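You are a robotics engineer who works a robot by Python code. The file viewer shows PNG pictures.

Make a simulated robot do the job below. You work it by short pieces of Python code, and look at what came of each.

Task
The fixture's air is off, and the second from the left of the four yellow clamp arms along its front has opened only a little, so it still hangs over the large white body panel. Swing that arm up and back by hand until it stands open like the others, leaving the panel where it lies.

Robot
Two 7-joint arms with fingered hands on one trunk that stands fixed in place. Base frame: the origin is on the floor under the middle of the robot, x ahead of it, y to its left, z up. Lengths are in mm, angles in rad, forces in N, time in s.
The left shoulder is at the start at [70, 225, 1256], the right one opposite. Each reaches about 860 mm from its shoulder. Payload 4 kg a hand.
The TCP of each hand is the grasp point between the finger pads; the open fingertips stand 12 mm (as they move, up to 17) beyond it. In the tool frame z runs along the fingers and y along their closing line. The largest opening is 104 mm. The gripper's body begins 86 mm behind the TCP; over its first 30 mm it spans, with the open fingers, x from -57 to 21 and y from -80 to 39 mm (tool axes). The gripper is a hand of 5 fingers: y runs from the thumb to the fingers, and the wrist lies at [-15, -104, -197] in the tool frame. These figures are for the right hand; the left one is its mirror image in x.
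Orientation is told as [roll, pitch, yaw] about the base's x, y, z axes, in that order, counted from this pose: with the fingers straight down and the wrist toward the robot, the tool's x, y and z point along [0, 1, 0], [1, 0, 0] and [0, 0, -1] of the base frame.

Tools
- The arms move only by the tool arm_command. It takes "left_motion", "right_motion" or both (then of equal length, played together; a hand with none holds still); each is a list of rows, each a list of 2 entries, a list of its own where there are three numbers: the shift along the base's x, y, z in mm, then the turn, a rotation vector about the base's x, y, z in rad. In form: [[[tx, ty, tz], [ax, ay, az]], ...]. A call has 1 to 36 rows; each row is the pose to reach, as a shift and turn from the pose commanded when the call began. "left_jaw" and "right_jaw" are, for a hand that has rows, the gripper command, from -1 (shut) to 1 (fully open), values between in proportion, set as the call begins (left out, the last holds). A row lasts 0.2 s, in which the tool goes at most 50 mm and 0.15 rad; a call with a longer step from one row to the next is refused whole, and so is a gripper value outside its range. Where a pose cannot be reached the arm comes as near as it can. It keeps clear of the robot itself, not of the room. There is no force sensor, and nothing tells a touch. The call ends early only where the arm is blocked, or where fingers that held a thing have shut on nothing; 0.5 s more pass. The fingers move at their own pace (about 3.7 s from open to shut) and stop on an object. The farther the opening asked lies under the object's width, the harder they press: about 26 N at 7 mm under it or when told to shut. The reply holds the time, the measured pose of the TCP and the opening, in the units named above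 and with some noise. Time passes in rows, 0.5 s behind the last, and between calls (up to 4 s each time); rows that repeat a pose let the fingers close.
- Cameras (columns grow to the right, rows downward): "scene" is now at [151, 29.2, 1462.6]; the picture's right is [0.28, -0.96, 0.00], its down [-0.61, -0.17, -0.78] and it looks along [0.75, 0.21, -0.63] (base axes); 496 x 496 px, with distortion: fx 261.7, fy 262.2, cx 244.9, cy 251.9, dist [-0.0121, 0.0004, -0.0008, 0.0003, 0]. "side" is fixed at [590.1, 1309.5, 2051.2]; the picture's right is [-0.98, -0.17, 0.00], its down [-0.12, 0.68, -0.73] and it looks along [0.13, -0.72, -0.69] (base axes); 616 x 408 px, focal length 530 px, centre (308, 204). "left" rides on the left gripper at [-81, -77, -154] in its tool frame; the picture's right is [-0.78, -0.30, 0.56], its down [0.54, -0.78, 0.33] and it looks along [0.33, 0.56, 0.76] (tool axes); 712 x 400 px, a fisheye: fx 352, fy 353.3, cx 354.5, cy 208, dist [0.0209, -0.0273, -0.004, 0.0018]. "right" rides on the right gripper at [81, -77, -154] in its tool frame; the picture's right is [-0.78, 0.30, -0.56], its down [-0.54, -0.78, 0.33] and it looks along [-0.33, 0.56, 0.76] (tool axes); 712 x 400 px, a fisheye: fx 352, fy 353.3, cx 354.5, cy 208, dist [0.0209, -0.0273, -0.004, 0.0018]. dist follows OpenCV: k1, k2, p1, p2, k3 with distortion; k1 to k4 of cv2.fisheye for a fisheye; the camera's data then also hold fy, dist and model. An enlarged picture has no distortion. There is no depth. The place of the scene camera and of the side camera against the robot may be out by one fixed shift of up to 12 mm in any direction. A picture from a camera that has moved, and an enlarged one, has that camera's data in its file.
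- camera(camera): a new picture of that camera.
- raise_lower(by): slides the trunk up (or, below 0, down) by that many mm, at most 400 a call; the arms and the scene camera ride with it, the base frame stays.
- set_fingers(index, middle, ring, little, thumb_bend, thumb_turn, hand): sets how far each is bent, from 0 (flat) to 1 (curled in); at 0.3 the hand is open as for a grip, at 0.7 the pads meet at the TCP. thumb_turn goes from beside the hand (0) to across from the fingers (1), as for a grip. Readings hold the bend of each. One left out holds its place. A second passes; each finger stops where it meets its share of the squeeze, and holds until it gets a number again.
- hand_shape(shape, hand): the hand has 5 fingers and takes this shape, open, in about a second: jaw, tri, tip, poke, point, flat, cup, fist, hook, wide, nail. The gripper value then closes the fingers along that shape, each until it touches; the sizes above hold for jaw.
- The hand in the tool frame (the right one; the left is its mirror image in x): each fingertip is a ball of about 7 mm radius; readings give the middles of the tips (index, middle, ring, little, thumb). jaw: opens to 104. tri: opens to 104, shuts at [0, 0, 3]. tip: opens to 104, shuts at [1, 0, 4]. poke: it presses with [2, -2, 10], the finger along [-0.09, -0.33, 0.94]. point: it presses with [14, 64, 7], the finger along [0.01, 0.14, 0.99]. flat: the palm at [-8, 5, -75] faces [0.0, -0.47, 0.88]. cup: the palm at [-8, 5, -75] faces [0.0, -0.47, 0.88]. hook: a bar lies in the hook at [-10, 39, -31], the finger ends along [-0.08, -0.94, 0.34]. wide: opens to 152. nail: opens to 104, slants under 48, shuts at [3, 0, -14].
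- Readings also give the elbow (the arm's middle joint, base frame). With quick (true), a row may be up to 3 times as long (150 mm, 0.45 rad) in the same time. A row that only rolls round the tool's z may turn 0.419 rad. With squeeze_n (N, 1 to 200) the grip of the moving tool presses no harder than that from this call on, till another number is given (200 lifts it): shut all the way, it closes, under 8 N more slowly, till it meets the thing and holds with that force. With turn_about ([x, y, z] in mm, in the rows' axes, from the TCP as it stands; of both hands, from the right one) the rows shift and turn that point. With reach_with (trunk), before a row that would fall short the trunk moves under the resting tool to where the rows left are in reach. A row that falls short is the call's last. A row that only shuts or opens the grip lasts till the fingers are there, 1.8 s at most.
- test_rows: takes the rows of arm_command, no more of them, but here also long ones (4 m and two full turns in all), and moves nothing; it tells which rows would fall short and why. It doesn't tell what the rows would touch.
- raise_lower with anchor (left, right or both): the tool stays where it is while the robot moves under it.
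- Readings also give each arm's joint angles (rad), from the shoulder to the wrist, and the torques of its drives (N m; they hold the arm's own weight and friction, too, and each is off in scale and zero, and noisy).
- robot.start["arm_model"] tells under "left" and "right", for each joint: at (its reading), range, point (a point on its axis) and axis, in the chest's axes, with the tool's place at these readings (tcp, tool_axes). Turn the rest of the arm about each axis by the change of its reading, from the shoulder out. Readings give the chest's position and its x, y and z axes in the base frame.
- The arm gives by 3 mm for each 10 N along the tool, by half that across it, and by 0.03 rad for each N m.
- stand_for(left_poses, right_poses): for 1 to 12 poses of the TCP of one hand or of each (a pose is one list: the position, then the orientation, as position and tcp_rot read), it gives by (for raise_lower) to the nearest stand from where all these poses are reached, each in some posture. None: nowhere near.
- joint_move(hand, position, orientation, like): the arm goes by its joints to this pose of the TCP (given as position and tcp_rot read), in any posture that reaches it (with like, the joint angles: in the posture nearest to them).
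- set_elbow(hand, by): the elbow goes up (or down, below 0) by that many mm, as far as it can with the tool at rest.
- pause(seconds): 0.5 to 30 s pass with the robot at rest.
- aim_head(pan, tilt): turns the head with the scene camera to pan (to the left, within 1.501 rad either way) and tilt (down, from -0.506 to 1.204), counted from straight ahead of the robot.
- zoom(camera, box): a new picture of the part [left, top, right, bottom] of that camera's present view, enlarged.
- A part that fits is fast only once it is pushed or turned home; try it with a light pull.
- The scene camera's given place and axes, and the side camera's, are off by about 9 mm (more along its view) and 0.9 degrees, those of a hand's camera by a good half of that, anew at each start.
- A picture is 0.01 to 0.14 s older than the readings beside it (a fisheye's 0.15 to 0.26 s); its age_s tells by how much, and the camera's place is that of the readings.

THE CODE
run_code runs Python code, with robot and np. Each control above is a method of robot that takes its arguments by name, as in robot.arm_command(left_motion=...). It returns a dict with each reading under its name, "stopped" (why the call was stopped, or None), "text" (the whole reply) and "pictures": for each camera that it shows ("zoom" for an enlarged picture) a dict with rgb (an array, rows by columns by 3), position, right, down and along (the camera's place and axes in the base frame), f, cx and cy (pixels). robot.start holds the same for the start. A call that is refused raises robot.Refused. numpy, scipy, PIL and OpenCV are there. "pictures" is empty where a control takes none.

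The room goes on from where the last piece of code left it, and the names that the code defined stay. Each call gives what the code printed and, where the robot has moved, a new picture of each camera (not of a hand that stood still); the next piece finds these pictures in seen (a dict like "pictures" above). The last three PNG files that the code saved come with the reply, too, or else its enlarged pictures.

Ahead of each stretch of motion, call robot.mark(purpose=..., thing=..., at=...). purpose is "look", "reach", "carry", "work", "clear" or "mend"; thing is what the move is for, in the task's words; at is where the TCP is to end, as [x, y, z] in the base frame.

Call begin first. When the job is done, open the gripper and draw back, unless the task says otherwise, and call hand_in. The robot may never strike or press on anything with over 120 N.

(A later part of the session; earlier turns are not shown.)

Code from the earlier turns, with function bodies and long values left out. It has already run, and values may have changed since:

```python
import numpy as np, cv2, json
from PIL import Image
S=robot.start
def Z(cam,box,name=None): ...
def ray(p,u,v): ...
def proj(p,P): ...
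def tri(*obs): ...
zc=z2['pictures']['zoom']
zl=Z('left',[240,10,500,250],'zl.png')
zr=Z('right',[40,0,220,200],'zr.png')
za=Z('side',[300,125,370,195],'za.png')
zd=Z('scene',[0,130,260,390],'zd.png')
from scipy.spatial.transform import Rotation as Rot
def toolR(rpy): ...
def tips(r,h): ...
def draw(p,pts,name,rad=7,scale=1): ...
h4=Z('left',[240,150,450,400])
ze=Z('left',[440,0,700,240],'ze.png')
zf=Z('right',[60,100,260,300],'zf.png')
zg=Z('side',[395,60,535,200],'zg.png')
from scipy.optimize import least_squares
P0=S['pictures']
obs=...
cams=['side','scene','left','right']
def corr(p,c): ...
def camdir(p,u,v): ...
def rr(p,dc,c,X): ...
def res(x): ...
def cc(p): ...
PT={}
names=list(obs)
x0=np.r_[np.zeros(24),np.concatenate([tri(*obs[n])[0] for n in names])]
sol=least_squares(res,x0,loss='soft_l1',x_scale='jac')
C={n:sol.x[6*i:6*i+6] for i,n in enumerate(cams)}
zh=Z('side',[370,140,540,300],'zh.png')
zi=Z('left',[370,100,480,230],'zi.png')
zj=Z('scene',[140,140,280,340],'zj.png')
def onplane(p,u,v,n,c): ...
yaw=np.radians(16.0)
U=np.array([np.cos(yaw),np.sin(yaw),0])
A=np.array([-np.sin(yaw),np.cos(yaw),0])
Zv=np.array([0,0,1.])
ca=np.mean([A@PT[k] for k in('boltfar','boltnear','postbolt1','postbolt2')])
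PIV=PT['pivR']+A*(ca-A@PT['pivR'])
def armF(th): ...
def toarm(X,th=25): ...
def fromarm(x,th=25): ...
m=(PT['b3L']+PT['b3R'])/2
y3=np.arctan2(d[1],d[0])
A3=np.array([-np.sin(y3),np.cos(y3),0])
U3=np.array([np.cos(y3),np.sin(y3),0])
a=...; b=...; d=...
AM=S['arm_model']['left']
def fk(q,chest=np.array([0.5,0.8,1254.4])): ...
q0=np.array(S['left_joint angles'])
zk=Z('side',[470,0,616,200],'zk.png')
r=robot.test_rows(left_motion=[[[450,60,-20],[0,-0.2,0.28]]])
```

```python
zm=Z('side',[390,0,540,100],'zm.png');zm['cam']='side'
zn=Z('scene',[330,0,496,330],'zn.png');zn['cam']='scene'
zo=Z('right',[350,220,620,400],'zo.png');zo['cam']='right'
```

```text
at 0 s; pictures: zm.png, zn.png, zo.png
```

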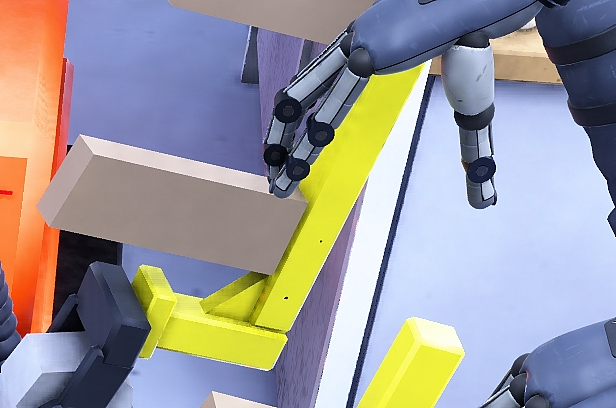

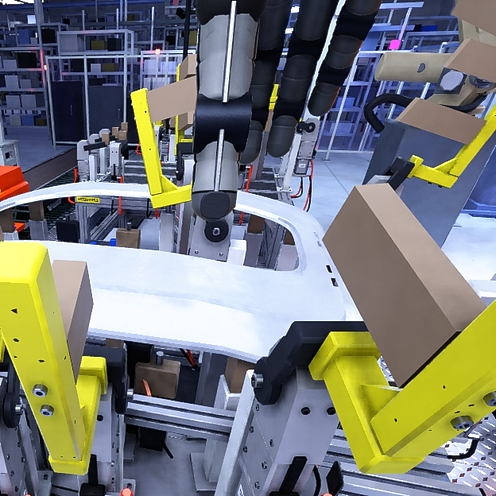

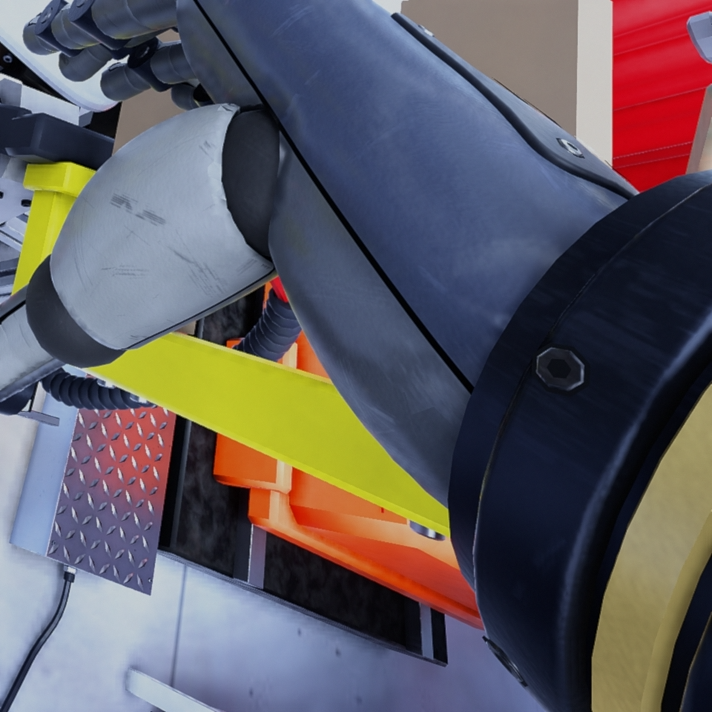

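```python
for nm,o in dict(b_tfl=[(zn,359,185),(zm,94,153)],b_tfr=[(zn,388,183),(zm,79,134)],b_bfl=[(zn,323,237),(zm,49,226),(ze,394,189)],postc=[(zn,366,474),(zm,271,370),(ze,632,365)]).items():
    print(nm,tri(*[(cc(p),u,v) for p,u,v in o]))
pc=tri(*[(cc(p),u,v) for p,u,v in [(zn,366,474),(zm,271,370),(ze,632,365)]])[0]
for y4 in (14,16,18):
    y4=np.radians(y4);A4=np.array([-np.sin(y4),np.cos(y4),0]);c4=A4@pc
    print([onplane(zm,u,v,A4,c4) for u,v in [(289,331),(428,63)]],[onplane(zm,u,v,A4,c4-3) for u,v in [(177,8),(330,44)]])
    print([onplane(zo,u,v,A4,c4) for u,v in [(100,370),(445,533)]],onplane(zo,428,531,A4,c4-17))
    print([onplane(P0['right'],u,v,A4,c4-3) for u,v in [(548,164),(606,158)]])
print(proj(cc(P0['left']),[[330,-150,1500],[300,-160,1600],[280,-165,1700]]))
print(proj(cc(P0['right']),[[330,-150,1500],[300,-160,1600],[280,-165,1700]]))
zp=Z('right',[540,100,712,300],'zp.png');zp['cam']='right'
```

```text
b_tfl (array([ 543.5,  -80.1, 1392.9]), [1.2, 1.2])
b_tfr (array([ 554.3, -103.8, 1393.8]), [0.7, 0.7])
b_bfl (array([ 566.7,  -71.9, 1341.9]), [2.2, 1.0, 1.4])
postc (array([ 396. , -116.9, 1220.3]), [2.2, 1.6, 2.5])
[array([ 387.561, -119.004, 1251.326]), array([ 335.61 , -131.957, 1446.573])] [array([ 504.018,  -93.06 , 1486.726]), array([ 401.756, -118.557, 1460.048])]
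[array([ 376.155, -121.848, 1312.471]), array([ 332.108, -132.83 , 1469.502])] [ 334.767 -149.688 1456.001]
[array([ 511.867,  -91.103, 1488.854]), array([ 494.121,  -95.528, 1539.798])]
[array([ 387.514, -119.333, 1251.144]), array([ 335.187, -134.338, 1445.586])] [array([ 504.274,  -88.974, 1488.35 ]), array([ 401.782, -118.363, 1460.127])]
[array([ 376.408, -122.518, 1311.659]), array([ 332.506, -135.107, 1468.379])] [ 335.174 -152.027 1454.799]
[array([ 508.183,  -87.853, 1490.477]), array([ 491.247,  -92.709, 1540.454])]
[array([ 387.465, -119.673, 1250.955]), array([ 334.75 , -136.801, 1444.565])] [array([ 504.536,  -84.789, 1490.013]), array([ 401.808, -118.167, 1460.207])]
[array([ 376.66 , -123.184, 1310.852]), array([ 332.907, -137.4  , 1467.248])] [ 335.587 -154.404 1453.578]
[array([ 504.662,  -84.748, 1492.027]), array([ 488.488,  -90.003, 1541.085])]
[[  0.631 524.181]
 [ 70.445 515.36 ]
 [146.282 499.94 ]]
[[591.635 405.129]
 [716.972 424.878]
 [-99.481  16.05 ]]
at 0 s; pictures: zp.png
```

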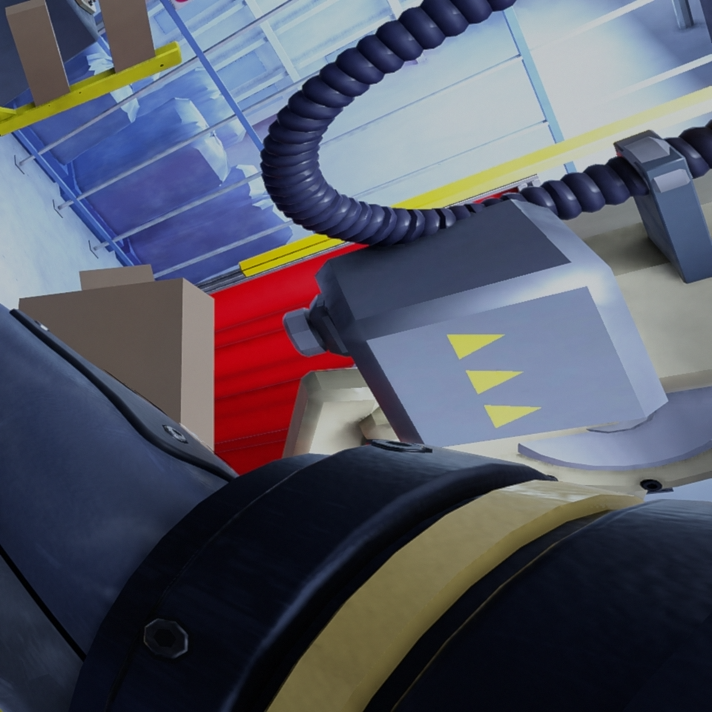

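```python
RNG=np.array(AM['range'])
def ik(q,P,R,chest,it=60):
    q=q.copy()
    for _ in range(it):
        p,r,pts,ax=fk(q,chest)
        e=np.r_[(P-p)/300,Rot.from_matrix(R@r.T).as_rotvec()]
        if np.linalg.norm(e)<1e-4: break
        J=np.vstack([np.cross(ax,p-pts).T/300,ax.T]);w=np.ones(7)
        for k in range(3):
            Jw=J*w;dq=Jw.T@np.linalg.solve(Jw@Jw.T+1e-4*np.eye(6),e)
            bad=((q+dq<RNG[:,0]+.02)&(dq<0))|((q+dq>RNG[:,1]-.02)&(dq>0))
            if not bad.any():break
            w[bad]=0
        q=np.clip(q+dq*min(1,.2/max(1e-9,abs(dq).max())),RNG[:,0]+.02,RNG[:,1]-.02)
    return q,np.linalg.norm(P-p),pts
def handR(pitch,yw=16): return toolR([0,np.radians(-pitch),np.radians(yw)])  # pitch>0: fingers forward
def boxd(P,o,F,lo,hi):
    x=(np.atleast_2d(P)-o)@F;return np.linalg.norm(np.maximum(0,np.maximum(np.array(lo)-x,x-np.array(hi))),axis=1)
PIV1=PT['piv1R']+50*A
F1=armF(105)
print('c1', (np.array([[328,473,1420],[470,505,1446],[487,510,1396]])-PIV1)@F1)
def d1(P): return np.minimum(boxd(P,PIV1,F1,[60,-22,125],[330,28,165]),boxd(P,PIV1,F1,[255,-20,5],[320,24,130])).min()
def seg(a,b): return a+np.linspace(0,1,25)[:,None]*(b-a)
ft=np.array([2.5,20,-10.])
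def pose(th,pitch,c=(300,0,107),yw=16):
    R=handR(pitch,yw);return fromarm(c,th)-R@ft,R
def sim(h,p0,p1,verbose=True):
    chest=np.array([0.5,0.8,1254.4+h]);q=q0.copy()
    Ps=np.array(S['left_position'])+[0,0,h];Pe,Re=pose(25,p0,(345,0,104))
    path=[(Ps+(Pe+[0,0,70]-Ps)*s,handR(p0*s,16*s)) for s in np.linspace(0,1,13)]+[(Pe,Re)]
    path+=[pose(25+80*s,p0+(p1-p0)*s) for s in np.linspace(0,1,17)]
    for i,(P,R) in enumerate(path):
        q,e,pts=ik(q,P,R,chest)
        if i%2==0 or i==13: print(i,P.round(0),q.round(2),round(e,1),'elb',pts[3].round(0),'wr',pts[5].round(0),'d',round(d1(seg(pts[1],pts[3]))),round(d1(seg(pts[3],pts[5]))))
sim(150,10,-10)
print();sim(130,10,0)
```

```text
c1 [[324.638  24.372 142.091]
 [312.14   15.992  -5.006]
 [259.258  16.112  -9.181]]
0 [ 302.  323. 1551.] [ 0.51  2.14  0.46  1.99  2.21 -1.58  0.6 ] 0.0 elb [  -5.  498. 1576.] wr [ 197.  338. 1748.] d 296 323
2 [ 378.  332. 1521.] [ 0.32  2.16  0.42  1.98  2.06 -1.38  0.62] 0.0 elb [  27.  495. 1591.] wr [ 267.  342. 1715.] d 286 286
4 [ 454.  342. 1491.] [ 0.1   2.22  0.41  1.91  1.95 -1.18  0.66] 0.0 elb [  69.  484. 1611.] wr [ 338.  346. 1682.] d 272 251
6 [ 531.  351. 1461.] [-0.15  2.3   0.42  1.78  1.88 -1.    0.7 ] 0.0 elb [ 122.  465. 1626.] wr [ 409.  349. 1649.] d 253 220
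8 [ 607.  361. 1431.] [-0.39  2.4   0.45  1.59  1.84 -0.85  0.73] 0.0 elb [ 183.  442. 1628.] wr [ 480.  352. 1615.] d 225 196
10 [ 684.  370. 1401.] [-0.65  2.51  0.5   1.33  1.86 -0.76  0.71] 0.0 elb [ 248.  413. 1610.] wr [ 552.  354. 1581.] d 189 169
12 [ 760.  380. 1371.] [-1.02  2.54  0.86  0.96  1.69 -0.85  0.65] 0.0 elb [ 316.  399. 1542.] wr [ 624.  356. 1547.] d 119 119
13 [ 760.  380. 1301.] [-1.08  2.52  0.8   1.05  1.59 -0.72  0.8 ] 0.0 elb [ 321.  407. 1522.] wr [ 624.  356. 1477.] d 99 93
14 [ 719.  368. 1285.] [-0.97  2.44  0.7   1.32  1.42 -0.7   1.04] 0.0 elb [ 295.  428. 1538.] wr [ 584.  345. 1461.] d 116 91
16 [ 678.  356. 1322.] [-0.83  2.38  0.7   1.47  1.47 -0.82  1.02] 0.0 elb [ 264.  443. 1561.] wr [ 550.  335. 1504.] d 144 115
18 [ 632.  343. 1351.] [-0.69  2.33  0.7   1.62  1.51 -0.94  1.03] 0.0 elb [ 233.  457. 1576.] wr [ 511.  324. 1538.] d 168 134
20 [ 581.  328. 1371.] [-0.56  2.27  0.69  1.77  1.55 -1.06  1.06] 0.0 elb [ 202.  470. 1585.] wr [ 468.  312. 1563.] d 188 152
22 [ 528.  313. 1382.] [-0.44  2.21  0.69  1.92  1.59 -1.17  1.1 ] 0.0 elb [ 173.  482. 1586.] wr [ 424.  299. 1579.] d 204 166
24 [ 475.  298. 1383.] [-0.33  2.16  0.69  2.07  1.64 -1.27  1.16] 0.0 elb [ 148.  494. 1582.] wr [ 378.  286. 1585.] d 216 175
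26 [ 422.  283. 1375.] [-0.24  2.1   0.69  2.22  1.69 -1.35  1.23] 0.0 elb [ 127.  504. 1573.] wr [ 334.  273. 1580.] d 225 181
28 [ 371.  268. 1357.] [-0.16  2.04  0.69  2.38  1.74 -1.41  1.33] 0.0 elb [ 112.  514. 1561.] wr [ 292.  261. 1566.] d 229 185
30 [ 324.  255. 1330.] [ 0.17  2.41  0.24  2.45  2.   -1.01  1.22] 15.2 elb [  49.  443. 1653.] wr [ 274.  253. 1554.] d 291 219

0 [ 302.  323. 1531.] [ 0.51  2.14  0.46  1.99  2.21 -1.58  0.6 ] 0.0 elb [  -5.  498. 1556.] wr [ 197.  338. 1728.] d 293 309
2 [ 378.  332. 1504.] [ 0.32  2.17  0.42  1.97  2.07 -1.39  0.62] 0.0 elb [  27.  494. 1573.] wr [ 267.  342. 1698.] d 282 272
4 [ 454.  342. 1478.] [ 0.1   2.23  0.42  1.89  1.97 -1.19  0.65] 0.0 elb [  69.  481. 1594.] wr [ 338.  346. 1669.] d 267 237
6 [ 531.  351. 1451.] [-0.14  2.31  0.43  1.75  1.9  -1.02  0.68] 0.0 elb [ 121.  463. 1609.] wr [ 409.  349. 1639.] d 245 209
8 [ 607.  361. 1425.] [-0.39  2.41  0.46  1.56  1.88 -0.88  0.7 ] 0.0 elb [ 182.  439. 1611.] wr [ 480.  352. 1608.] d 215 185
10 [ 684.  370. 1398.] [-0.64  2.52  0.51  1.3   1.9  -0.79  0.67] 0.0 elb [ 247.  411. 1594.] wr [ 552.  354. 1578.] d 177 163
12 [ 760.  380. 1371.] [-1.05  2.53  1.    0.92  1.62 -0.93  0.61] 0.0 elb [ 318.  401. 1516.] wr [ 624.  356. 1547.] d 95 97
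13 [ 760.  380. 1301.] [-1.11  2.49  0.94  1.03  1.53 -0.81  0.76] 0.0 elb [ 319.  413. 1495.] wr [ 624.  356. 1477.] d 73 68
14 [ 719.  368. 1285.] [-1.02  2.39  0.86  1.31  1.38 -0.81  0.97] 0.0 elb [ 291.  440. 1506.] wr [ 584.  345. 1461.] d 87 68
16 [ 679.  356. 1321.] [-0.88  2.32  0.86  1.47  1.39 -0.93  1.  ] 0.0 elb [ 262.  456. 1525.] wr [ 546.  334. 1500.] d 114 89
18 [ 632.  343. 1350.] [-0.75  2.26  0.86  1.63  1.41 -1.04  1.03] 0.0 elb [ 231.  471. 1537.] wr [ 504.  322. 1532.] d 137 108
20 [ 582.  329. 1370.] [-0.63  2.19  0.87  1.79  1.43 -1.16  1.08] 0.0 elb [ 202.  485. 1542.] wr [ 457.  309. 1554.] d 158 126
22 [ 529.  313. 1380.] [-0.52  2.13  0.88  1.96  1.46 -1.27  1.13] 0.0 elb [ 175.  498. 1541.] wr [ 408.  294. 1567.] d 175 139
24 [ 476.  298. 1381.] [-0.43  2.06  0.89  2.12  1.5  -1.38  1.21] 0.0 elb [ 152.  509. 1534.] wr [ 359.  280. 1571.] d 189 150
26 [ 423.  283. 1372.] [-0.35  2.    0.91  2.29  1.56 -1.47  1.3 ] 0.0 elb [ 134.  519. 1524.] wr [ 310.  266. 1564.] d 199 160
28 [ 372.  268. 1354.] [-0.28  1.95  0.93  2.45  1.62 -1.53  1.4 ] 0.0 elb [ 120.  526. 1513.] wr [ 264.  253. 1549.] d 206 171
30 [ 326.  255. 1327.] [ 0.26  2.54  0.21  2.45  2.01 -0.9   1.21] 32.5 elb [  17.  409. 1655.] wr [ 261.  245. 1553.] d 303 229
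at 0 s; pictures: none, as the robot has not moved
```

```python
robot.mark(purpose='reach',thing='second yellow clamp arm',at=[722,369,1288])
r=robot.raise_lower(by=140);print(r['text'])
if not r['stopped']:
    r=robot.hand_shape(shape='hook',hand='left');print(r['text'])
    uv=proj(cc(P0['side']),np.array(r['left_position'])+[0,0,50])[0]
    k=Z('side',[int(uv[0]-45),int(uv[1]-34),int(uv[0]+45),int(uv[1]+34)]);k['cam']='side'
    draw(cc(k),tips(r,'left'),'k.png',scale=2)
```

```text
clock: 2.3
left_position: [300.1, 322.7, 1540.0]
left_tcp_rot: [0.001, -0.001, -0.001]
left_opening: 103.9
left_shape: jaw
left_bend: [0.3, 0.3, 0.3, 0.3, 0.3, 0.97]
left_fingertips: [[-6.0, 57.9, 3.2], [10.5, 58.7, 4.0], [28.5, 59.7, 0.5], [42.6, 57.5, -18.7], [-0.7, -59.1, 2.7]]
left_joint angles: [0.518, 2.138, 0.459, 1.99, 2.204, -1.588, 0.595]
left_joint torques: [2.13, 8.57, 6.19, -4.03, -0.49, 0.54, -0.02]
left_elbow: [-4.6, 499.9, 1565.1]
right_position: [372.7, 25.1, 1572.9]
right_tcp_rot: [0.002, 0.002, -0.003]
right_opening: 103.9
right_shape: jaw
right_bend: [0.3, 0.3, 0.3, 0.3, 0.3, 0.97]
right_fingertips: [[5.9, 58.5, 3.2], [-10.5, 58.8, 3.6], [-28.4, 58.7, -0.4], [-42.8, 56.7, -18.7], [0.0, -59.1, 2.2]]
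right_joint angles: [2.506, 0.225, -1.377, 1.546, -1.285, 1.827, -1.752]
right_joint torques: [11.08, 2.4, 4.97, -3.62, -0.83, -0.03, 0.02]
right_elbow: [261.5, -281.3, 1661.2]
trunk travel left (down, up): [-891.0, 49.0]
chest position: [0.1, 1.3, 1394.8]
chest axes: [[1.0, 0.0, -0.0003], [0.0, 1.0, -0.0003], [0.0003, 0.0003, 1.0]]
head pan, tilt: [0.281, 0.681]
clock: 3.9
left_position: [299.6, 322.4, 1540.5]
left_tcp_rot: [0.001, -0.001, -0.001]
left_opening: 40.2
left_shape: hook
left_bend: [0.58, 0.51, 0.55, 0.63, 0.78, 0.16]
left_fingertips: [[-8.1, 34.2, -16.2], [10.0, 38.2, -9.4], [29.2, 32.4, -14.6], [48.0, 25.5, -27.7], [-48.9, 49.2, -43.3]]
left_joint angles: [0.517, 2.14, 0.461, 1.99, 2.204, -1.588, 0.595]
left_joint torques: [2.81, 8.12, 5.84, -3.77, -0.59, 0.62, -0.02]
left_elbow: [-5.3, 499.6, 1563.9]
right_position: [373.1, 25.9, 1574.2]
right_tcp_rot: [0.0, 0.001, -0.003]
right_opening: 103.9
right_shape: jaw
right_bend: [0.3, 0.3, 0.3, 0.3, 0.3, 0.97]
right_fingertips: [[5.9, 58.5, 3.2], [-10.5, 58.8, 3.6], [-28.4, 58.7, -0.4], [-42.8, 56.7, -18.7], [0.0, -59.1, 2.2]]
right_joint angles: [2.506, 0.225, -1.377, 1.546, -1.285, 1.827, -1.754]
right_joint torques: [10.37, 3.23, 4.67, -3.61, -0.95, -0.08, 0.07]
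right_elbow: [259.8, -279.8, 1660.6]
trunk travel left (down, up): [-891.0, 49.0]
chest position: [-0.2, 1.1, 1394.9]
chest axes: [[1.0, 0.0, 0.0], [0.0, 1.0, -0.0001], [0.0, 0.0001, 1.0]]
head pan, tilt: [0.281, 0.681]
at 4 s; pictures: scene, right, left, side, k.png
```

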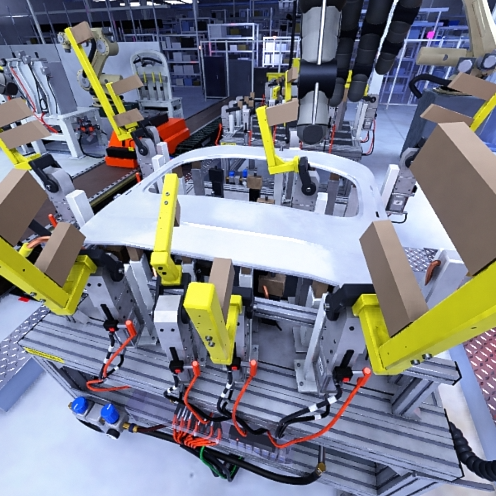

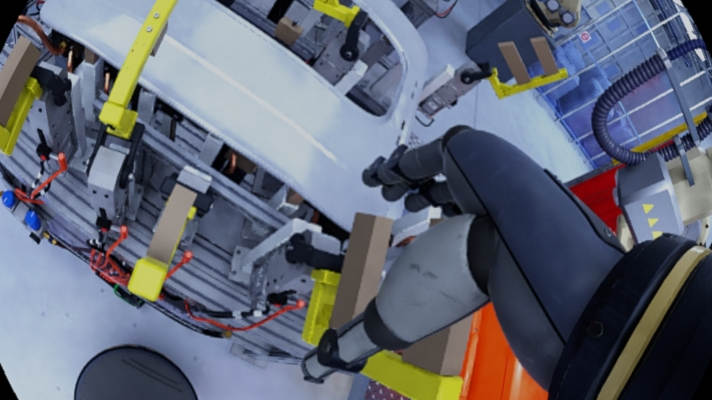

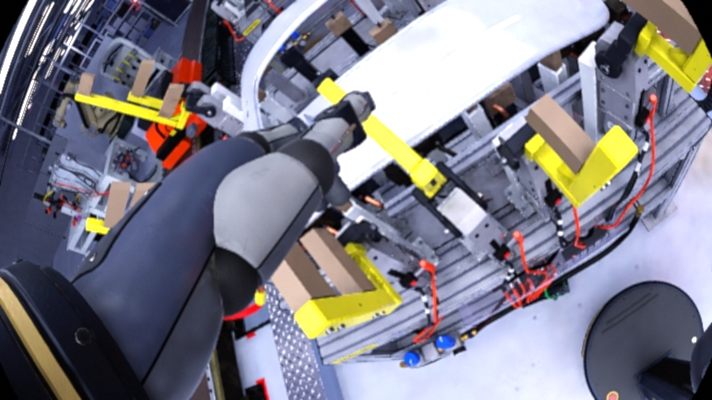

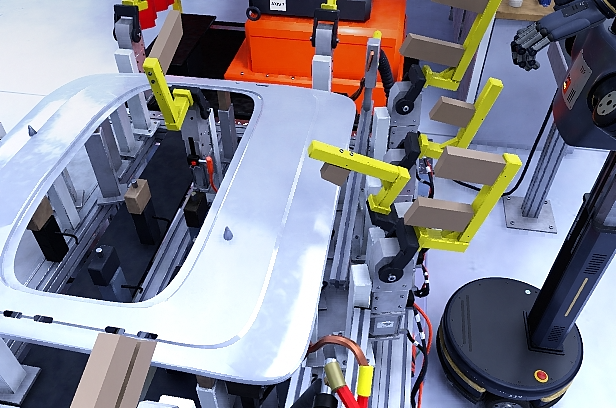

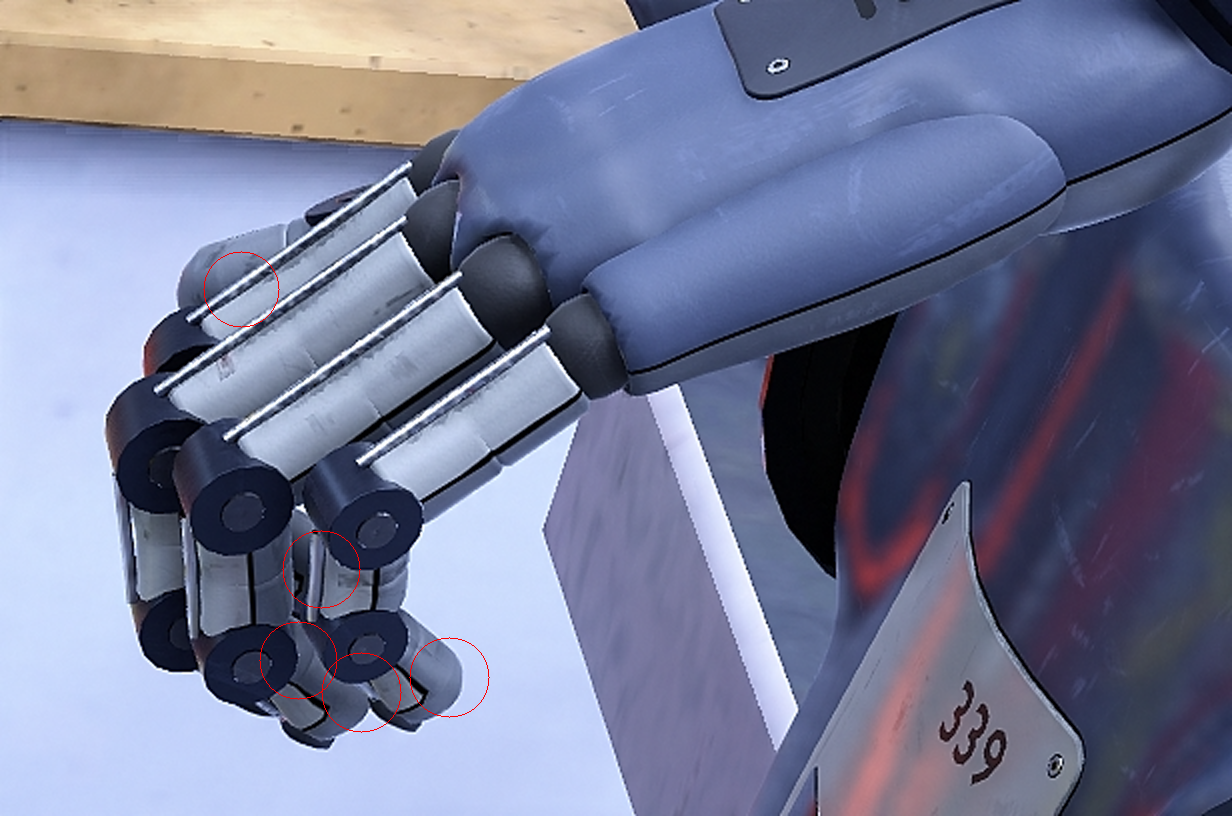

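```python
import itertools
def boxedges(lo,hi):
    V=list(itertools.product(*zip(lo,hi)));return [(a,b) for a,b in itertools.combinations(V,2) if sum(x!=y for x,y in zip(a,b))==1]
EDG=boxedges([100,-16.5,115],[325,16.5,147])+boxedges([214,-14,68],[270,14,115])
def overlay(p,th,rd=None,scale=1):
    q=cc(p);im=draw(q,tips(rd,'left') if rd else [PIV],None,scale=scale)
    for a,b in EDG:
        uv=(proj(q,fromarm([a,b],th))+.5)*scale-.5
        cv2.line(im,tuple(int(x) for x in uv[0].round()),tuple(int(x) for x in uv[1].round()),(255,0,255),1)
    return im
def ZP(cam,X,half):
    p=robot.camera(camera=cam)['pictures'][cam];p['cam']=cam
    u,v=proj(cc(p),X)[0];H,W=p['rgb'].shape[:2]
    u=np.clip(u,half,W-half);v=np.clip(v,half,H-half)
    z=Z(cam,[int(u-half),int(v-half),int(u+half),int(v+half)]);z['cam']=cam;return z
a=ZP('scene',fromarm([240,0,130]),55);b=ZP('side',fromarm([270,0,120]),35)
Image.fromarray(overlay(a,25)).save('a.png');Image.fromarray(overlay(b,25)).save('b.png')
ft=np.array([10.5,33.3,-15.4])
cur=(np.array([300.5,322.5,1540.6]),handR(0,0))
def rows(path,cur): return [[list(map(float,P-cur[0])),list(map(float,Rot.from_matrix(R@cur[1].T).as_rotvec()))] for P,R in path]
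p0,p1=6,-20
f0=cur[0]+cur[1]@ft;f3=fromarm([345,0,104]);f2=fromarm([375,0,270]);f1=f0+np.array([230,25,-20])
t=np.linspace(0,1,800)[:,None];B=(1-t)**3*f0+3*(1-t)**2*t*f1+3*(1-t)*t**2*f2+t**3*f3
L=np.r_[0,np.cumsum(np.linalg.norm(np.diff(B,axis=0),axis=1))]
N=22;app=[]
for i in range(1,N+1):
    s=i/N;s=3*s*s-2*s**3
    f=np.array([np.interp(s*L[-1],L,B[:,k]) for k in range(3)]);w=min(1,s/0.85)
    R=handR(p0*w,16*w);app.append((f-R@ft,R))
def swing(th):
    s=(th-25)/80;return pose(th,p0+(p1-p0)*s,(309-10*s,0,107.5))
chest=np.array(r['chest position']);q=np.array(r['left_joint angles'])
full=app+[swing(th) for th in np.linspace(25,105,11)]
for P,R in full:
    q,e,pts=ik(q,P,R,chest)
    print(P.round(0),toarm(P+R@ft).round(0),q.round(2),round(e,1),pts[3].round(0),round(d1(seg(pts[1],pts[3]))),round(d1(seg(pts[3],pts[5]))))
print(robot.test_rows(left_motion=rows(full,cur))['text'])
```

```text
[ 304.  323. 1540.] [ 51.  70. 507.] [ 0.5   2.14  0.46  1.99  2.2  -1.58  0.6 ] 0.0 [  -5.  498. 1567.] 295 316
[ 313.  324. 1539.] [ 59.  68. 503.] [ 0.48  2.15  0.46  1.98  2.19 -1.55  0.6 ] 0.0 [  -1.  497. 1571.] 294 313
[ 328.  325. 1538.] [ 71.  65. 495.] [ 0.44  2.17  0.46  1.97  2.17 -1.52  0.59] 0.0 [   5.  494. 1577.] 292 308
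[ 348.  327. 1536.] [ 88.  62. 485.] [ 0.38  2.18  0.46  1.94  2.14 -1.47  0.59] 0.0 [  13.  491. 1585.] 290 302
[ 372.  329. 1532.] [108.  58. 472.] [ 0.31  2.21  0.46  1.91  2.12 -1.42  0.59] 0.0 [  25.  486. 1594.] 287 295
[ 399.  331. 1528.] [131.  53. 457.] [ 0.23  2.24  0.46  1.88  2.09 -1.36  0.59] 0.0 [  39.  480. 1604.] 283 287
[ 430.  334. 1523.] [156.  48. 440.] [ 0.14  2.27  0.46  1.83  2.07 -1.29  0.59] 0.0 [  57.  473. 1615.] 278 278
[ 463.  337. 1516.] [182.  43. 421.] [ 0.04  2.31  0.47  1.77  2.05 -1.22  0.59] 0.0 [  78.  464. 1624.] 271 269
[ 497.  340. 1508.] [209.  37. 399.] [-0.06  2.35  0.47  1.7   2.03 -1.16  0.6 ] 0.0 [ 102.  455. 1631.] 263 259
[ 532.  343. 1497.] [236.  31. 375.] [-0.17  2.39  0.48  1.63  2.02 -1.1   0.6 ] 0.0 [ 128.  445. 1636.] 253 249
[ 567.  346. 1484.] [261.  25. 349.] [-0.27  2.43  0.49  1.55  2.01 -1.04  0.6 ] 0.0 [ 156.  434. 1637.] 242 236
[ 601.  349. 1469.] [285.  20. 322.] [-0.38  2.47  0.5   1.46  2.   -0.98  0.61] 0.0 [ 183.  424. 1634.] 229 224
[ 633.  352. 1451.] [306.  14. 293.] [-0.48  2.51  0.51  1.38  2.   -0.93  0.62] 0.0 [ 211.  413. 1628.] 215 210
[ 662.  355. 1431.] [323.  10. 262.] [-0.58  2.54  0.51  1.3   1.99 -0.89  0.63] 0.0 [ 236.  403. 1619.] 200 196
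[ 687.  358. 1408.] [336.   6. 232.] [-0.69  2.54  0.58  1.23  1.92 -0.88  0.66] 0.0 [ 260.  402. 1600.] 179 176
[ 707.  360. 1385.] [344.   4. 202.] [-0.79  2.54  0.64  1.17  1.85 -0.87  0.69] 0.0 [ 279.  402. 1581.] 158 156
[ 722.  363. 1362.] [348.   2. 175.] [-0.87  2.54  0.69  1.13  1.8  -0.85  0.71] 0.0 [ 294.  401. 1563.] 140 138
[ 734.  365. 1340.] [349.   1. 151.] [-0.94  2.54  0.73  1.09  1.76 -0.83  0.72] 0.0 [ 305.  400. 1548.] 125 122
[ 741.  366. 1322.] [349.   0. 131.] [-0.99  2.55  0.75  1.06  1.74 -0.81  0.72] 0.0 [ 313.  400. 1536.] 115 110
[ 746.  367. 1308.] [347.   0. 116.] [-1.03  2.55  0.77  1.05  1.72 -0.8   0.73] 0.0 [ 318.  400. 1528.] 106 102
[ 748.  368. 1299.] [346.   0. 107.] [-1.05  2.55  0.77  1.04  1.71 -0.78  0.73] 0.0 [ 321.  400. 1522.] 101 97
[ 749.  368. 1296.] [345.   0. 104.] [-1.06  2.55  0.78  1.04  1.7  -0.78  0.74] 0.0 [ 322.  399. 1521.] 100 95
[ 716.  359. 1284.] [309.  -0. 107.] [-0.96  2.48  0.7   1.26  1.59 -0.75  0.92] 0.0 [ 300.  417. 1536.] 114 98
[ 682.  349. 1315.] [290.   0. 149.] [-0.85  2.44  0.7   1.38  1.62 -0.86  0.91] 0.0 [ 276.  428. 1556.] 137 117
[ 644.  338. 1341.] [265.  -0. 188.] [-0.74  2.4   0.7   1.49  1.66 -0.96  0.92] 0.0 [ 251.  439. 1572.] 158 135
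[ 604.  326. 1362.] [236.   0. 223.] [-0.63  2.36  0.7   1.6   1.7  -1.06  0.93] 0.0 [ 226.  448. 1583.] 177 151
[ 561.  314. 1376.] [202.   0. 253.] [-0.53  2.32  0.7   1.71  1.74 -1.15  0.97] 0.0 [ 202.  458. 1590.] 192 165
[ 517.  302. 1384.] [164.  -0. 278.] [-0.44  2.28  0.7   1.83  1.78 -1.23  1.01] 0.0 [ 179.  467. 1593.] 205 177
[ 473.  289. 1386.] [123.  -0. 297.] [-0.35  2.24  0.7   1.95  1.82 -1.3   1.06] 0.0 [ 158.  477. 1591.] 215 184
[ 430.  277. 1382.] [ 80.  -0. 310.] [-0.28  2.2   0.7   2.06  1.87 -1.36  1.12] 0.0 [ 140.  486. 1587.] 223 188
[ 388.  265. 1371.] [ 35.  -0. 318.] [-0.21  2.15  0.7   2.18  1.92 -1.4   1.19] 0.0 [ 126.  494. 1580.] 228 190
[ 348.  253. 1355.] [-10.   0. 319.] [-0.17  2.11  0.69  2.3   1.96 -1.43  1.27] 0.0 [ 115.  502. 1571.] 231 190
[ 312.  243. 1333.] [-54.  -0. 313.] [-0.14  2.08  0.69  2.42  1.99 -1.43  1.35] 0.0 [ 108.  509. 1562.] 232 188
every row is in reach
left fingertips at the last pose, as now bent (base frame): [[350.0, 246.0, 1337.0], [346.0, 263.0, 1329.0], [338.0, 281.0, 1335.0], [331.0, 297.0, 1351.0], [384.0, 213.0, 1357.0]]
at 4 s; pictures: scene, side, a.png, b.png
```

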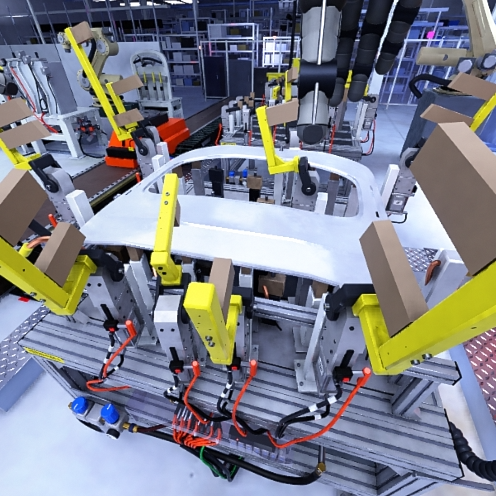

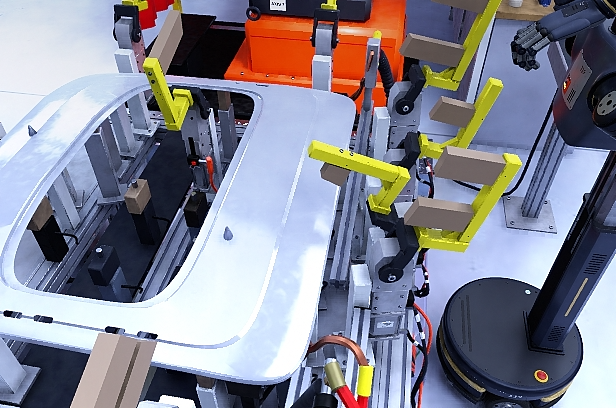

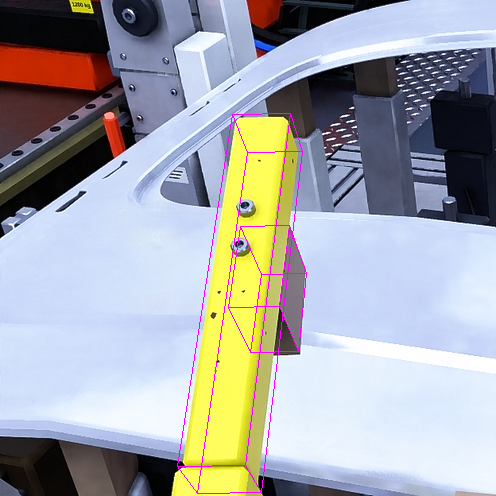

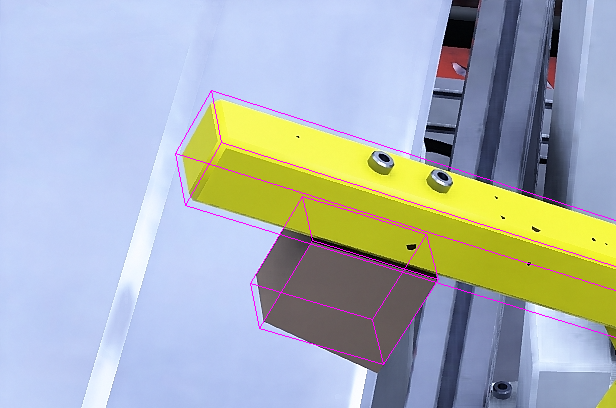

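```python
robot.mark(purpose='reach',thing='second yellow clamp arm',at=[float(x) for x in app[-1][0].round(0)])
r=robot.arm_command(left_motion=rows(app,cur));print(r['text'])
cur=app[-1];print(cur[0]);print(toarm(tips(r,'left')))
rpre=r
a=ZP('scene',fromarm([300,0,130]),42);b=ZP('side',fromarm([310,0,130]),35);c=ZP('left',fromarm([310,0,130]),130)
Image.fromarray(overlay(a,25,r)).save('a.png');Image.fromarray(overlay(b,25,r,2)).save('b.png');Image.fromarray(overlay(c,25,r)).save('c.png')
```

```text
clock: 8.7
left_position: [748.7, 368.6, 1296.1]
left_tcp_rot: [0.001, -0.106, 0.278]
left_opening: 40.1
left_shape: hook
left_bend: [0.59, 0.53, 0.58, 0.68, 0.78, 0.13]
left_fingertips: [[-8.3, 33.0, -16.8], [9.1, 36.8, -10.3], [28.1, 30.4, -14.7], [46.0, 21.2, -29.9], [-49.7, 47.6, -42.0]]
left_joint angles: [-1.059, 2.541, 0.782, 1.04, 1.695, -0.784, 0.735]
left_joint torques: [24.79, 3.38, 7.75, -2.94, -0.65, 0.69, 0.03]
left_elbow: [321.8, 399.9, 1520.0]
right_position: [373.0, 24.0, 1574.5]
right_tcp_rot: [0.0, 0.002, -0.003]
right_opening: 103.9
right_shape: jaw
right_bend: [0.3, 0.3, 0.3, 0.3, 0.3, 0.97]
right_fingertips: [[5.9, 58.5, 3.2], [-10.5, 58.8, 3.6], [-28.4, 58.7, -0.4], [-42.8, 56.7, -18.7], [0.0, -59.1, 2.2]]
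right_joint angles: [2.506, 0.227, -1.377, 1.548, -1.283, 1.829, -1.752]
right_joint torques: [10.4, 3.3, 4.45, -3.51, -0.93, -0.1, 0.01]
right_elbow: [257.8, -280.3, 1658.2]
left joints allow a turn about the tool's z of: [0.698, -0.349]
trunk travel left (down, up): [-891.0, 49.0]
chest position: [-0.0, 1.1, 1394.9]
chest axes: [[1.0, 0.0, -0.0002], [0.0, 1.0, -0.0001], [0.0002, 0.0001, 1.0]]
head pan, tilt: [0.281, 0.681]
[ 749.073  368.187 1295.863]
[[345.031 -18.356 105.783]
 [346.543  -0.955  98.409]
 [341.944  18.049 104.655]
 [338.198  35.947 122.025]
 [366.955 -59.796 124.868]]
at 9 s; pictures: scene, left, side, a.png, b.png, c.png
```

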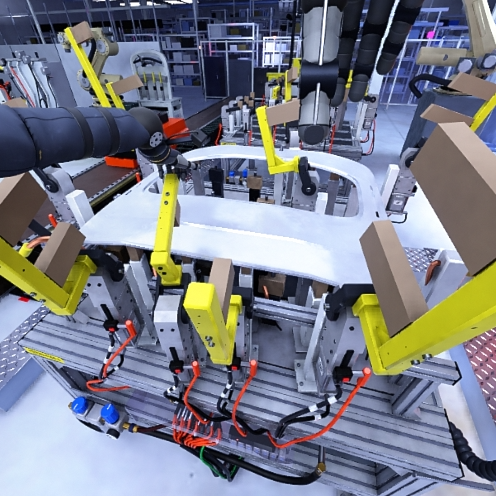

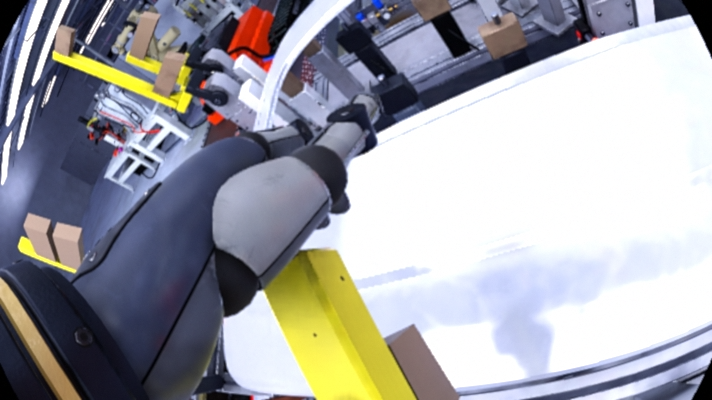

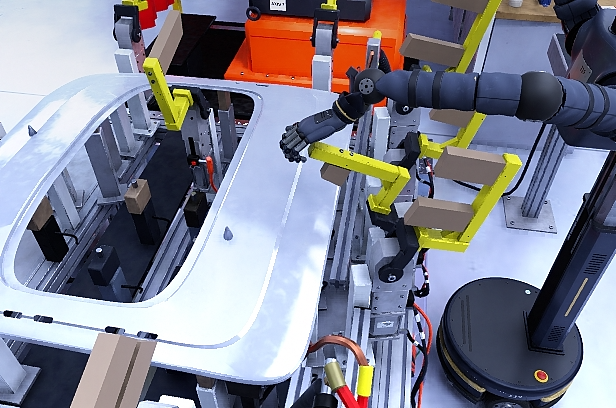

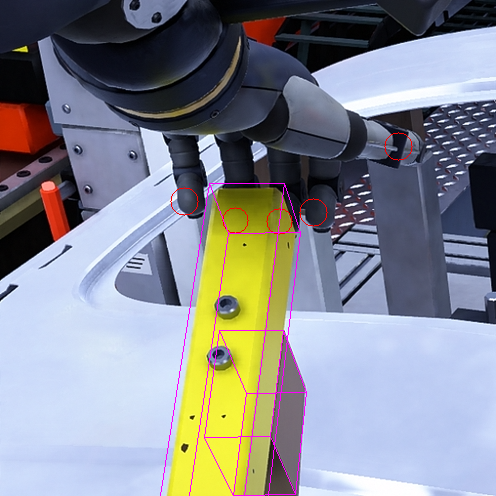

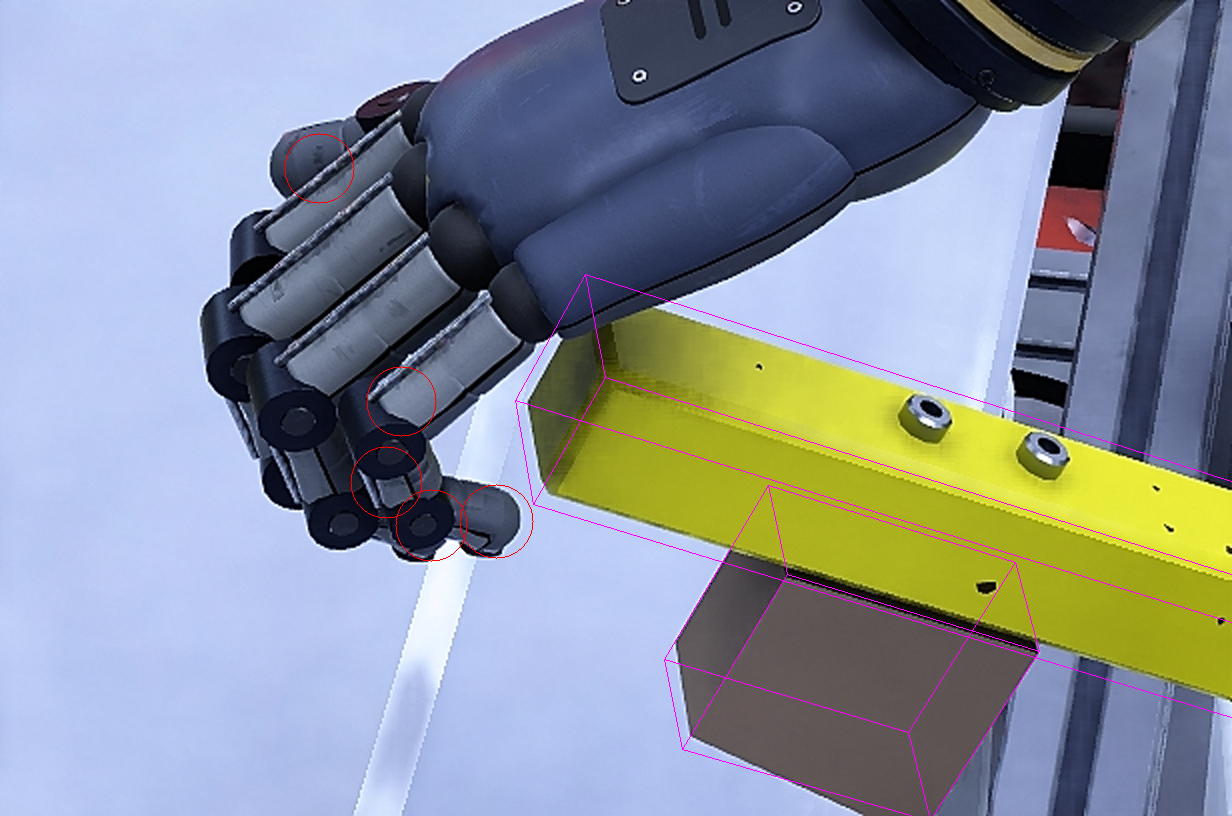

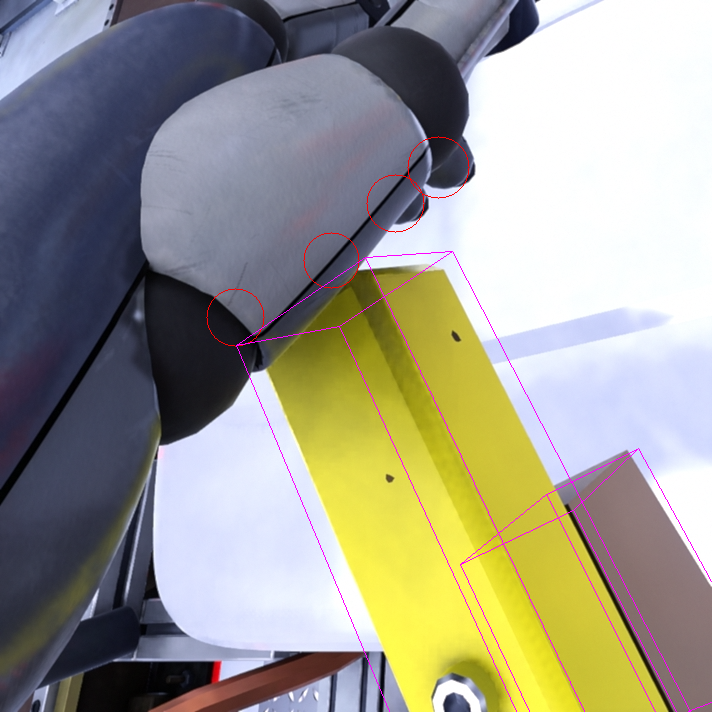

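```python
def swing(th):
    s=(th-25)/80;return pose(th,p0+(p1-p0)*s,(308-9*s,0,107.5))
path=[pose(25,p0,c) for c in [(338,0,104),(326,0,104),(315,0,104.5),(309,0,106.5)]]+[swing(t) for t in (26,27.5,29.5,32,35,38,41,44,47,50,52.5,54.2,55)]
robot.mark(purpose='work',thing='second yellow clamp arm',at=[float(x) for x in swing(105)[0].round(0)])
r=robot.arm_command(left_motion=rows(path,cur));print(r['text'])
cur=path[-1];print(cur[0]);print(toarm(tips(r,'left'),55))
def look(th,r):
    global a,b,c
    a=ZP('scene',fromarm([260,0,130],th),70);b=ZP('side',fromarm([280,0,130],th),40);c=ZP('left',fromarm([290,0,130],th),130)
    Image.fromarray(overlay(a,th,r)).save('a.png');Image.fromarray(overlay(b,th,r,2)).save('b.png');Image.fromarray(overlay(c,th,r)).save('c.png')
look(55,r)
```

```text
clock: 12.6
left_position: [577.7, 320.9, 1370.4]
left_tcp_rot: [-0.003, 0.071, 0.268]
left_opening: 39.3
left_shape: hook
left_bend: [0.62, 0.52, 0.6, 0.68, 0.78, 0.13]
left_fingertips: [[-8.4, 30.4, -17.1], [11.2, 37.5, -9.7], [28.7, 29.2, -15.9], [46.0, 21.2, -29.9], [-49.7, 47.6, -42.0]]
left_joint angles: [-0.515, 2.295, 0.693, 1.733, 1.716, -1.138, 0.958]
left_joint torques: [20.64, 7.02, 11.98, 1.34, 2.26, -1.35, -0.1]
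left_elbow: [197.9, 466.9, 1586.6]
right_position: [374.6, 27.5, 1574.2]
right_tcp_rot: [-0.001, 0.0, -0.001]
right_opening: 103.9
right_shape: jaw
right_bend: [0.3, 0.3, 0.3, 0.3, 0.3, 0.97]
right_fingertips: [[5.9, 58.5, 3.2], [-10.5, 58.8, 3.6], [-28.4, 58.7, -0.4], [-42.8, 56.7, -18.7], [0.0, -59.1, 2.2]]
right_joint angles: [2.536, 0.23, -1.356, 1.581, -1.258, 1.843, -1.716]
right_joint torques: [10.27, 2.65, 4.55, -3.62, -0.88, -0.11, 0.11]
right_elbow: [253.9, -281.5, 1667.3]
left joints allow a turn about the tool's z of: [2.269, -1.222]
trunk travel left (down, up): [-891.0, 49.0]
chest position: [16.2, 3.2, 1396.0]
chest axes: [[0.9999, -0.0004, -0.0131], [0.0004, 1.0, -0.0021], [0.0131, 0.0021, 0.9999]]
head pan, tilt: [0.279, 0.681]
[ 571.446  317.254 1372.605]
[[306.664 -17.422 103.772]
 [304.041   2.081  93.668]
 [305.161  19.687 103.786]
 [313.126  37.106 117.657]
 [336.703 -58.857 102.262]]
at 13 s; pictures: scene, right, left, side, a.png, b.png, c.png
```

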